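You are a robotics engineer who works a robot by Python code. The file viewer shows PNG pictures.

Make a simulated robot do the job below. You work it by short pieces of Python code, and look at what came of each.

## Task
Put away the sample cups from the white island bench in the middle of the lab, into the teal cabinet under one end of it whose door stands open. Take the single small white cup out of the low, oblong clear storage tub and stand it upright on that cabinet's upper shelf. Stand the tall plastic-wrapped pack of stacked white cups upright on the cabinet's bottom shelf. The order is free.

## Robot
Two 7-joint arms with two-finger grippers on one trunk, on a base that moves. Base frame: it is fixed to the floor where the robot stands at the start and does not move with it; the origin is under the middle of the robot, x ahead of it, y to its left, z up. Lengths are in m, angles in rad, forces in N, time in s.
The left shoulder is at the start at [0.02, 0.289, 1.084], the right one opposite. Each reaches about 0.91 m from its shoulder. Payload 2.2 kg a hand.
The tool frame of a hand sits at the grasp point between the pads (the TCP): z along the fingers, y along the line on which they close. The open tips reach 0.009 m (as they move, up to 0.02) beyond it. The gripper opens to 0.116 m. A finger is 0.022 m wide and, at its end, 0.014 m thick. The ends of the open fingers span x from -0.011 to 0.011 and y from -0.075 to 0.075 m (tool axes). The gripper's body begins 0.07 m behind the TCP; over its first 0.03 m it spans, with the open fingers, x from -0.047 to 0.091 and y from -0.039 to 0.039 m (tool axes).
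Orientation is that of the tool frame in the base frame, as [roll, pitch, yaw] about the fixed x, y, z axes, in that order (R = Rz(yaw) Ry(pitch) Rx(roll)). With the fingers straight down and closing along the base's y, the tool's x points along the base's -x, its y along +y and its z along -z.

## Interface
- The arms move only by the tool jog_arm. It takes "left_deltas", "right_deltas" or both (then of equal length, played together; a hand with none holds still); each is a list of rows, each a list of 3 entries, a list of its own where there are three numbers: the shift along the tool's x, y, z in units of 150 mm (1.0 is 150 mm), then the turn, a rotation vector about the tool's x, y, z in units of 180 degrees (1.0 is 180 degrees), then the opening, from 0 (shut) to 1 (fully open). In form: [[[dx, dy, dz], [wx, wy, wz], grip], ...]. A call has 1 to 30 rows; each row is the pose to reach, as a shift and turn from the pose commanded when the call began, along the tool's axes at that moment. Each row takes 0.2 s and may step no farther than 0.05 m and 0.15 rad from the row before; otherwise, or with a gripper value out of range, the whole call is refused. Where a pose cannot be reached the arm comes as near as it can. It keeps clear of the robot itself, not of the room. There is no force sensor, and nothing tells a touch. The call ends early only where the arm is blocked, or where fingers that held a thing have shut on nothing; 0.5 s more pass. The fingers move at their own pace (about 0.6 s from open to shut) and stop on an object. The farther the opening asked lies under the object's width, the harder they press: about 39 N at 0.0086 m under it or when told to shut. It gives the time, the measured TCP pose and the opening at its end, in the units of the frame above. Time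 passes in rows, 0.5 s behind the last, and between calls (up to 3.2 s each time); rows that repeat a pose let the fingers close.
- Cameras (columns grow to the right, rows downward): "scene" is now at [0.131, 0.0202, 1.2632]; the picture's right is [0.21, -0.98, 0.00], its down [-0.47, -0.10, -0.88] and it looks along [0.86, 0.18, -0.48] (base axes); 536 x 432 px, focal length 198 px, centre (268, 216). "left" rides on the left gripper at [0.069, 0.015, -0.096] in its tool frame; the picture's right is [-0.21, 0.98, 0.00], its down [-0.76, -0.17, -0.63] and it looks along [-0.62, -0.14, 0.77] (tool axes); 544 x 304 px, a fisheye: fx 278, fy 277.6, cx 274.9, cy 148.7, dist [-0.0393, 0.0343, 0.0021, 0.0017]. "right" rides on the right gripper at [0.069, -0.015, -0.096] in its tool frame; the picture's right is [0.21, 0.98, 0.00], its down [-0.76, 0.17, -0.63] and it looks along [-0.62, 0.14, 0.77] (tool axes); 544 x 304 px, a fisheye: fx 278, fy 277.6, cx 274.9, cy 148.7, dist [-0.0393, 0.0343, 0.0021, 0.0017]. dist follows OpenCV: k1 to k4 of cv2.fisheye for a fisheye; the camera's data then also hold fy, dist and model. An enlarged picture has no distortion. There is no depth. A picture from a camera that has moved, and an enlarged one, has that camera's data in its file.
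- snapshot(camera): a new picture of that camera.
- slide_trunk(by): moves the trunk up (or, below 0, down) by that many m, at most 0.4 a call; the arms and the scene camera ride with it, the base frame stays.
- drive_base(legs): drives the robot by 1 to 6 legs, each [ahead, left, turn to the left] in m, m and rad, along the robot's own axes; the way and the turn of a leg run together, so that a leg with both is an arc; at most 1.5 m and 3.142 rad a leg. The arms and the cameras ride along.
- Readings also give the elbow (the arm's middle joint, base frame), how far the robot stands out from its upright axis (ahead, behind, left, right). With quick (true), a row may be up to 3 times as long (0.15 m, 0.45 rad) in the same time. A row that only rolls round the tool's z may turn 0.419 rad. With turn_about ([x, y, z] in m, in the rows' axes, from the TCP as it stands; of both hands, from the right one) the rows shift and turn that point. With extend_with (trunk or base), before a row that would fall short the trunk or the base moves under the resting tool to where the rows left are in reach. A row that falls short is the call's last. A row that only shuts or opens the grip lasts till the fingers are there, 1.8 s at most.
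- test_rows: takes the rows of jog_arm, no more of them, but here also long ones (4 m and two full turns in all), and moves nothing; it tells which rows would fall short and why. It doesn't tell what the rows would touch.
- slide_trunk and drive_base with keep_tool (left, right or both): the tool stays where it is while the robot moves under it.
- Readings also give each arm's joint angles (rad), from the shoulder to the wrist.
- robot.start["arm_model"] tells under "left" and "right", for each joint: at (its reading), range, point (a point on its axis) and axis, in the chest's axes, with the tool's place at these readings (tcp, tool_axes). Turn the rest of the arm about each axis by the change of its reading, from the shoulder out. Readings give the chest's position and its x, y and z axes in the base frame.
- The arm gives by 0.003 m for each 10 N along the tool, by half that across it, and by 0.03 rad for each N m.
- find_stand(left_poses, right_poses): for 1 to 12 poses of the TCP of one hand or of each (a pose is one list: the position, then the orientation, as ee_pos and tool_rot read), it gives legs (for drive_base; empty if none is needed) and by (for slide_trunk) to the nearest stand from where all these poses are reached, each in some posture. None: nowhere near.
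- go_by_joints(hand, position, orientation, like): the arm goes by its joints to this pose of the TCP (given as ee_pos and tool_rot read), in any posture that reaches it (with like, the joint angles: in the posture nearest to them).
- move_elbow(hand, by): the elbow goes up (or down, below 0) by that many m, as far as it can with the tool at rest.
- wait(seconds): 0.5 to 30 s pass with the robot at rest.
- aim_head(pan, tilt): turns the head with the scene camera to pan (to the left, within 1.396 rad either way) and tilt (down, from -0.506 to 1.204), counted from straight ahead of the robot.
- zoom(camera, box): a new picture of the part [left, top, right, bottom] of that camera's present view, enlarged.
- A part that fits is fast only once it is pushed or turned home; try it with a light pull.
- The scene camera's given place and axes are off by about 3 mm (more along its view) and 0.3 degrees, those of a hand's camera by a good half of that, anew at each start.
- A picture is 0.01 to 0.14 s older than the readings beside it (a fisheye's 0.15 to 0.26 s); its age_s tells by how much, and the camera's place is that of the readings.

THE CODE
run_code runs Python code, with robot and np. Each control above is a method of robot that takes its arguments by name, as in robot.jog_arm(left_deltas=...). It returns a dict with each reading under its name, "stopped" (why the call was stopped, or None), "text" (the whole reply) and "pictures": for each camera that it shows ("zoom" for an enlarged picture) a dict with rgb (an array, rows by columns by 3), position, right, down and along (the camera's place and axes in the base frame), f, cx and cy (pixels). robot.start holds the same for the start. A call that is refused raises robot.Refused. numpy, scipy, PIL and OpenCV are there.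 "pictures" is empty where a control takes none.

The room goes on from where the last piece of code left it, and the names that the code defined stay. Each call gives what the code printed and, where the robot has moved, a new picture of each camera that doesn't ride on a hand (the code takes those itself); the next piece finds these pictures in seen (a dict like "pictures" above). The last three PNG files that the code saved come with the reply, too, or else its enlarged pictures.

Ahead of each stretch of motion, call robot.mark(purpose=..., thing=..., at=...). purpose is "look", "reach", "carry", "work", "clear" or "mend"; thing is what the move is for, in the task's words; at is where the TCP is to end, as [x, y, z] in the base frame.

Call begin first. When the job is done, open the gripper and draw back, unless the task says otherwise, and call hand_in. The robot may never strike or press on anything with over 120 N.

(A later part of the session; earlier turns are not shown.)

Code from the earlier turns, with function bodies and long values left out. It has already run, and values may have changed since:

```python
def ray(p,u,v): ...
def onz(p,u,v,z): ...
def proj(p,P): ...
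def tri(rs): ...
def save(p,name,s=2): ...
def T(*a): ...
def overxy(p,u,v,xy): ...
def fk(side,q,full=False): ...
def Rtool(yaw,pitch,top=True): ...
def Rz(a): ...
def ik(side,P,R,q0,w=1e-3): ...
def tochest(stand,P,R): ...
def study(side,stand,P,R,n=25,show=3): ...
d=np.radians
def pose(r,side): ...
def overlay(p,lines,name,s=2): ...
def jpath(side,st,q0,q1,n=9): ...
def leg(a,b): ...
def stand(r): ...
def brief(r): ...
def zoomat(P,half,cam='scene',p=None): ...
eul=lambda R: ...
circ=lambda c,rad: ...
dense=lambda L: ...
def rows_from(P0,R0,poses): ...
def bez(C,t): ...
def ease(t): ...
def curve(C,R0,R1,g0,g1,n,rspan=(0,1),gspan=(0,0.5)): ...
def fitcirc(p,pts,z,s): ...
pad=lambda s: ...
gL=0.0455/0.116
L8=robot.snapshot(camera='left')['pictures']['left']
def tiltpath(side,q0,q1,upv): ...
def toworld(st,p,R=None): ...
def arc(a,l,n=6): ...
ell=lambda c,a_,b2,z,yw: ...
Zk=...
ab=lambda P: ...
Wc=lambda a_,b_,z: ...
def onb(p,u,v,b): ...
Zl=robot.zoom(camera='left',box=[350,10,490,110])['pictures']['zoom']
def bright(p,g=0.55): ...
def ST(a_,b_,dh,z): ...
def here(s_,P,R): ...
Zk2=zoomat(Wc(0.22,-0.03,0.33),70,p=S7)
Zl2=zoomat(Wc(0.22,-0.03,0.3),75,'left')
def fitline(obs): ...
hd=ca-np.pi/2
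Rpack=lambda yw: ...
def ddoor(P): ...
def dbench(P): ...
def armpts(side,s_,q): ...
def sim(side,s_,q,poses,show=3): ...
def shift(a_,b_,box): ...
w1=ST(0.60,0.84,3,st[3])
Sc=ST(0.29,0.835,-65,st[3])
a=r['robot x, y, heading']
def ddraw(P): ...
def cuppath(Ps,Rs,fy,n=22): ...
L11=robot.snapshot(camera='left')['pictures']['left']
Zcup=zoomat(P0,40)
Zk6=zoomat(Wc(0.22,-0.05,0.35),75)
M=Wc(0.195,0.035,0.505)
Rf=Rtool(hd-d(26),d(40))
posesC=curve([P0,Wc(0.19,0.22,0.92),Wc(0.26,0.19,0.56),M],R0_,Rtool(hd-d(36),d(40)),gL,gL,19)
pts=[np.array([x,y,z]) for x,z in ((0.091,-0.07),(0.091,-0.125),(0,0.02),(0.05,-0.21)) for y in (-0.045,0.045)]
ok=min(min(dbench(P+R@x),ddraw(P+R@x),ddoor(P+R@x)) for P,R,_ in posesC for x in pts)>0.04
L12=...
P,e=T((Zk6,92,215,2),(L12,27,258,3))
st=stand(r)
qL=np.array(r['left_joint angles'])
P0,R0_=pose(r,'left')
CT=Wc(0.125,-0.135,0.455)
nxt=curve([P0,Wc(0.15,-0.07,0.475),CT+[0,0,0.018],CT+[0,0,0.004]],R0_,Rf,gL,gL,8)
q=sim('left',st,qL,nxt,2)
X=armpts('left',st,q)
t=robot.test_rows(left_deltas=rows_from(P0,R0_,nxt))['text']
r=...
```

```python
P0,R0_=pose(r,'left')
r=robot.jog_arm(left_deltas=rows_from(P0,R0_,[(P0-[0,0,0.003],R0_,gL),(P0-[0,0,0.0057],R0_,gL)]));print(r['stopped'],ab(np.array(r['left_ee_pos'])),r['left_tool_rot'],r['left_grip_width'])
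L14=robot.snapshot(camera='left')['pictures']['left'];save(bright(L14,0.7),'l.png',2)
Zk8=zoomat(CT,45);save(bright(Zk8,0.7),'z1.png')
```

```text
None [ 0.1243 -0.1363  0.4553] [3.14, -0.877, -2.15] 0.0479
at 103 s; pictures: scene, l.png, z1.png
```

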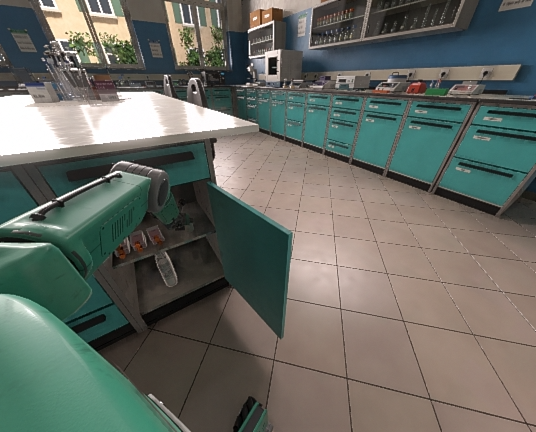

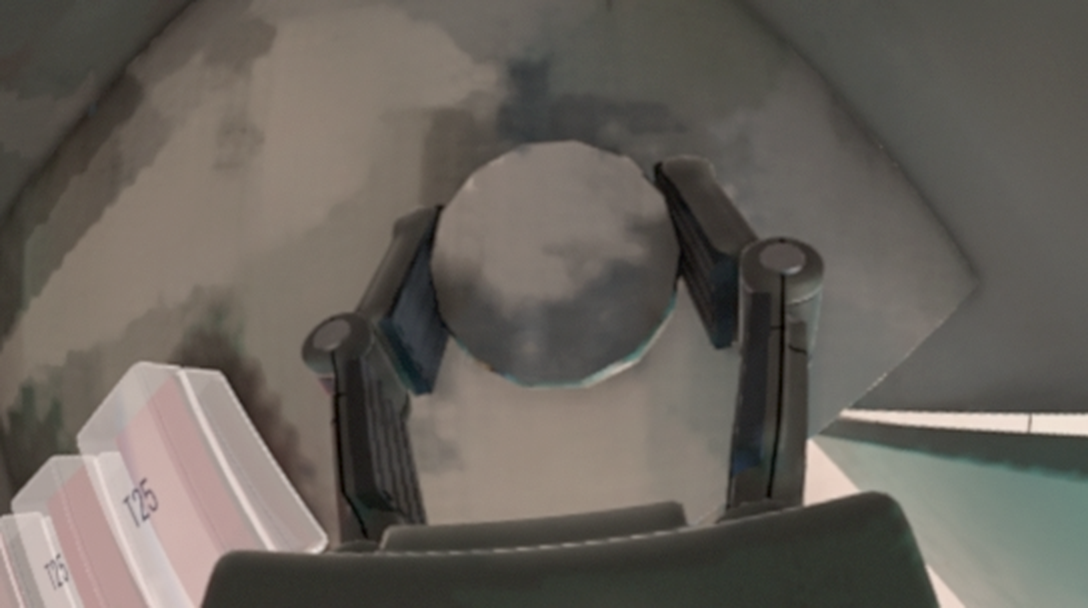

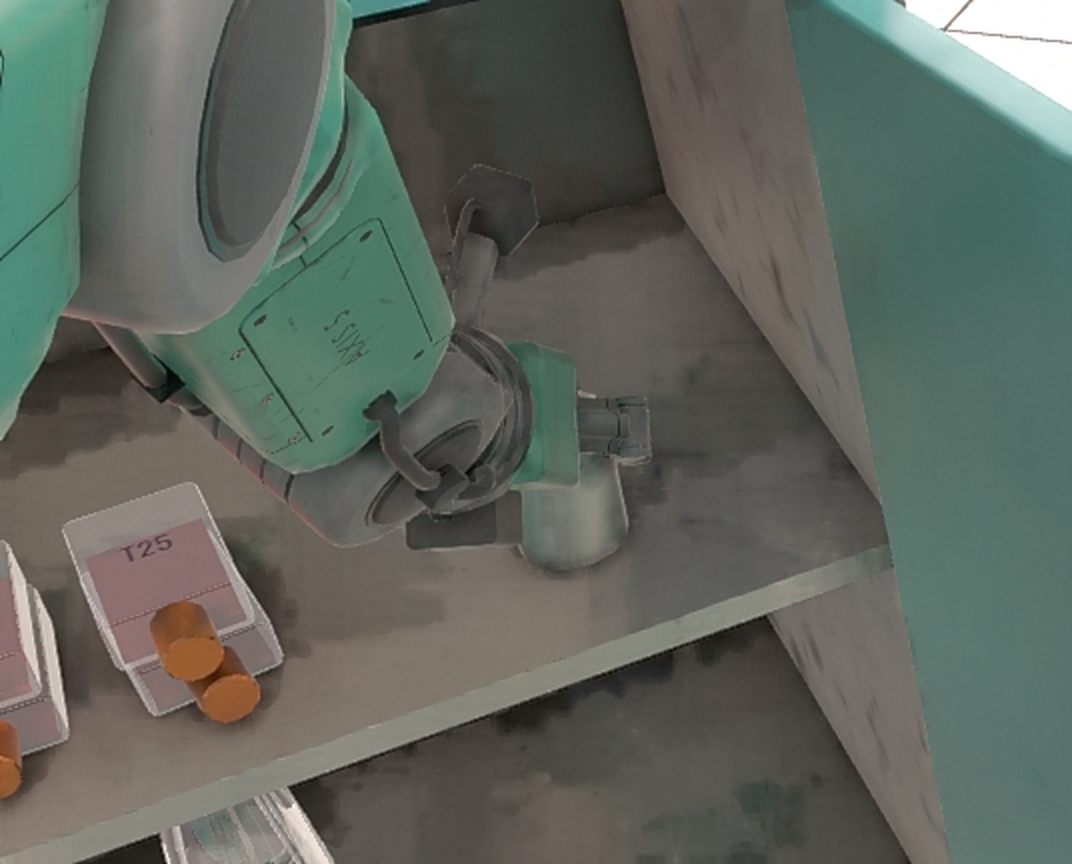

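```python
st=stand(r);qL=np.array(r['left_joint angles']);P0,R0_=pose(r,'left')
E=Wc(0.22,0.13,0.57);g=0.082/0.116
poses=[(P0,R0_,g)]+curve([P0,P0-0.06*R0_[:,2],Wc(0.19,0.05,0.49),E],R0_,Rtool(hd-d(46),d(40)),g,1.0,11,rspan=(0.3,1),gspan=(0.65,0.95))
rows=rows_from(P0,R0_,poses)
q=qL.copy();m=[]
for P,R,_ in poses:
    q,e=ik('left',*tochest(st,P,R),q,w=3e-3);X=armpts('left',st,q);m.append([dbench(X[5]),min(map(ddraw,X[:12])),min(map(ddoor,X)),min(ddraw(P+R@x) for x in pts)])
m=np.min(m,0);t=robot.test_rows(left_deltas=rows)['text'];print(m,t)
if 'every row is in reach' in t and m[1]>0.075 and m[3]>0.03:
    robot.mark(purpose='clear',thing='small white cup',at=E.tolist())
    r=robot.jog_arm(left_deltas=rows);brief(r)
    L15=robot.snapshot(camera='left')['pictures']['left'];save(bright(L15,0.7),'l.png',2)
    Zk9=zoomat(Wc(0.22,-0.1,0.33),70)
    cp=P0.copy();pk=Wc(0.284,-0.147,0)
    overlay(bright(Zk9,0.7),[(circ([cp[0],cp[1],0.461],0.0265),'red'),(circ([cp[0],cp[1],0.401],0.022),'red'),([pk+[0,0,0.108],pk+[0,0,0.358]],'red')],'z1.png')
```

```text
[0.1631 0.0907 0.1443 0.0583] every row is in reach
{'stopped': None, 't': 106.0, 'left_ee_pos': [1.1021, 0.9173, 0.5677], 'left_tool_rot': [-3.142, -0.867, -2.505], 'left_grip_width': 0.1145, 'left_joint angles': [2.077, 0.353, -0.738, 2.22, 2.529, -1.196, 0.44], 'left_elbow': [1.0984, 1.0912, 1.005], 'right_ee_pos': [0.859, 1.8412, 0.2682], 'right_tool_rot': [-3.125, -1.397, -2.997], 'right_grip_width': 0.1025, 'right_joint angles': [0.51, 0.675, 1.021, 1.457, -0.925, 1.674, 2.55], 'right_elbow': [0.9694, 2.0323, 0.5925], "left joints allow a turn about the tool's z of": [4.363, -3.665], 'trunk travel left (down, up)': [-0.003, 0.487], 'robot x, y, heading': [1.2693, 1.6088, -2.824], 'stands out': [0.41, 0.298, 0.679, 0.579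], 'chest position': [1.267, 1.6061, 0.8606], 'head pan, tilt': [0.55, 0.6]}
at 106 s; pictures: scene, l.png, z1.png
```

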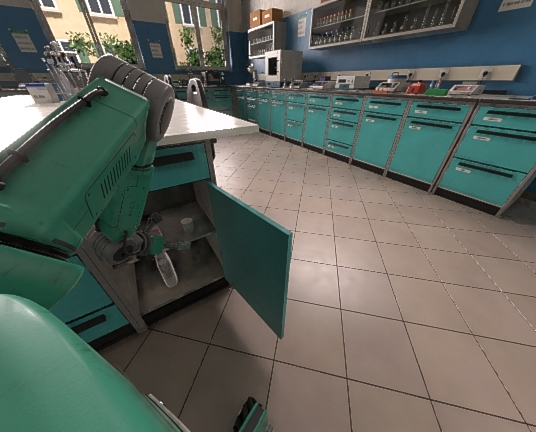

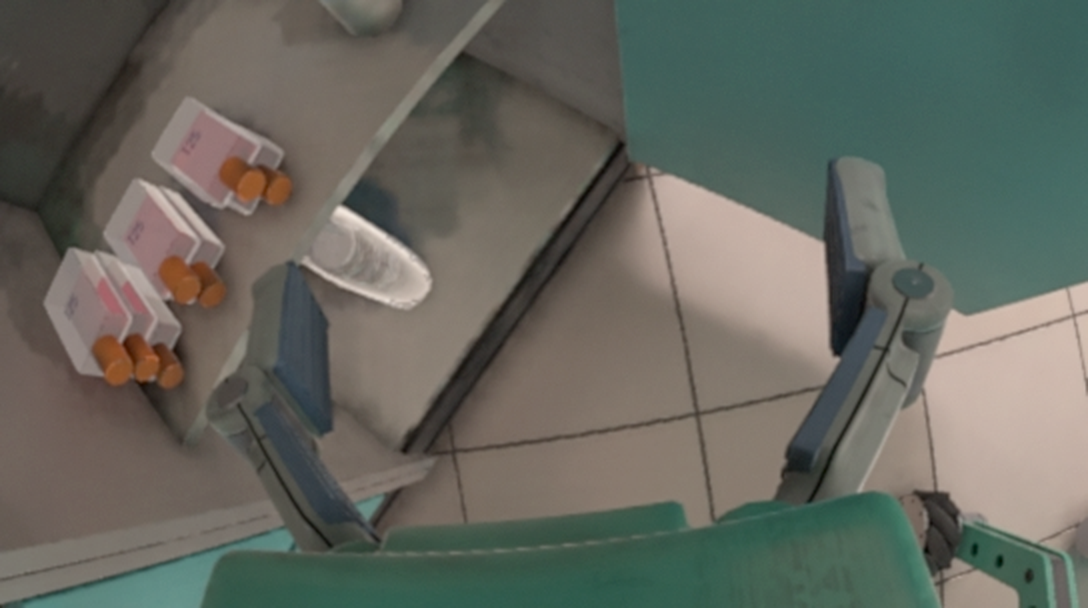

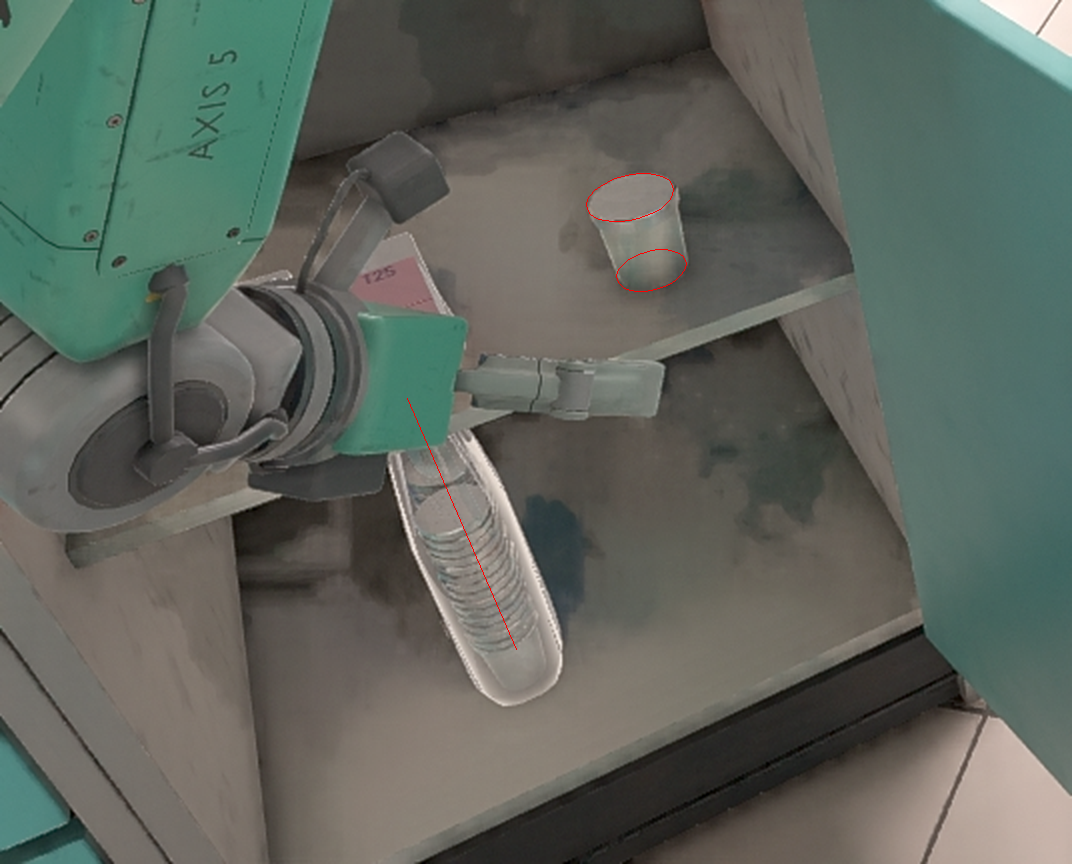

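Request:
hand_in()

```text
Handed in.
```

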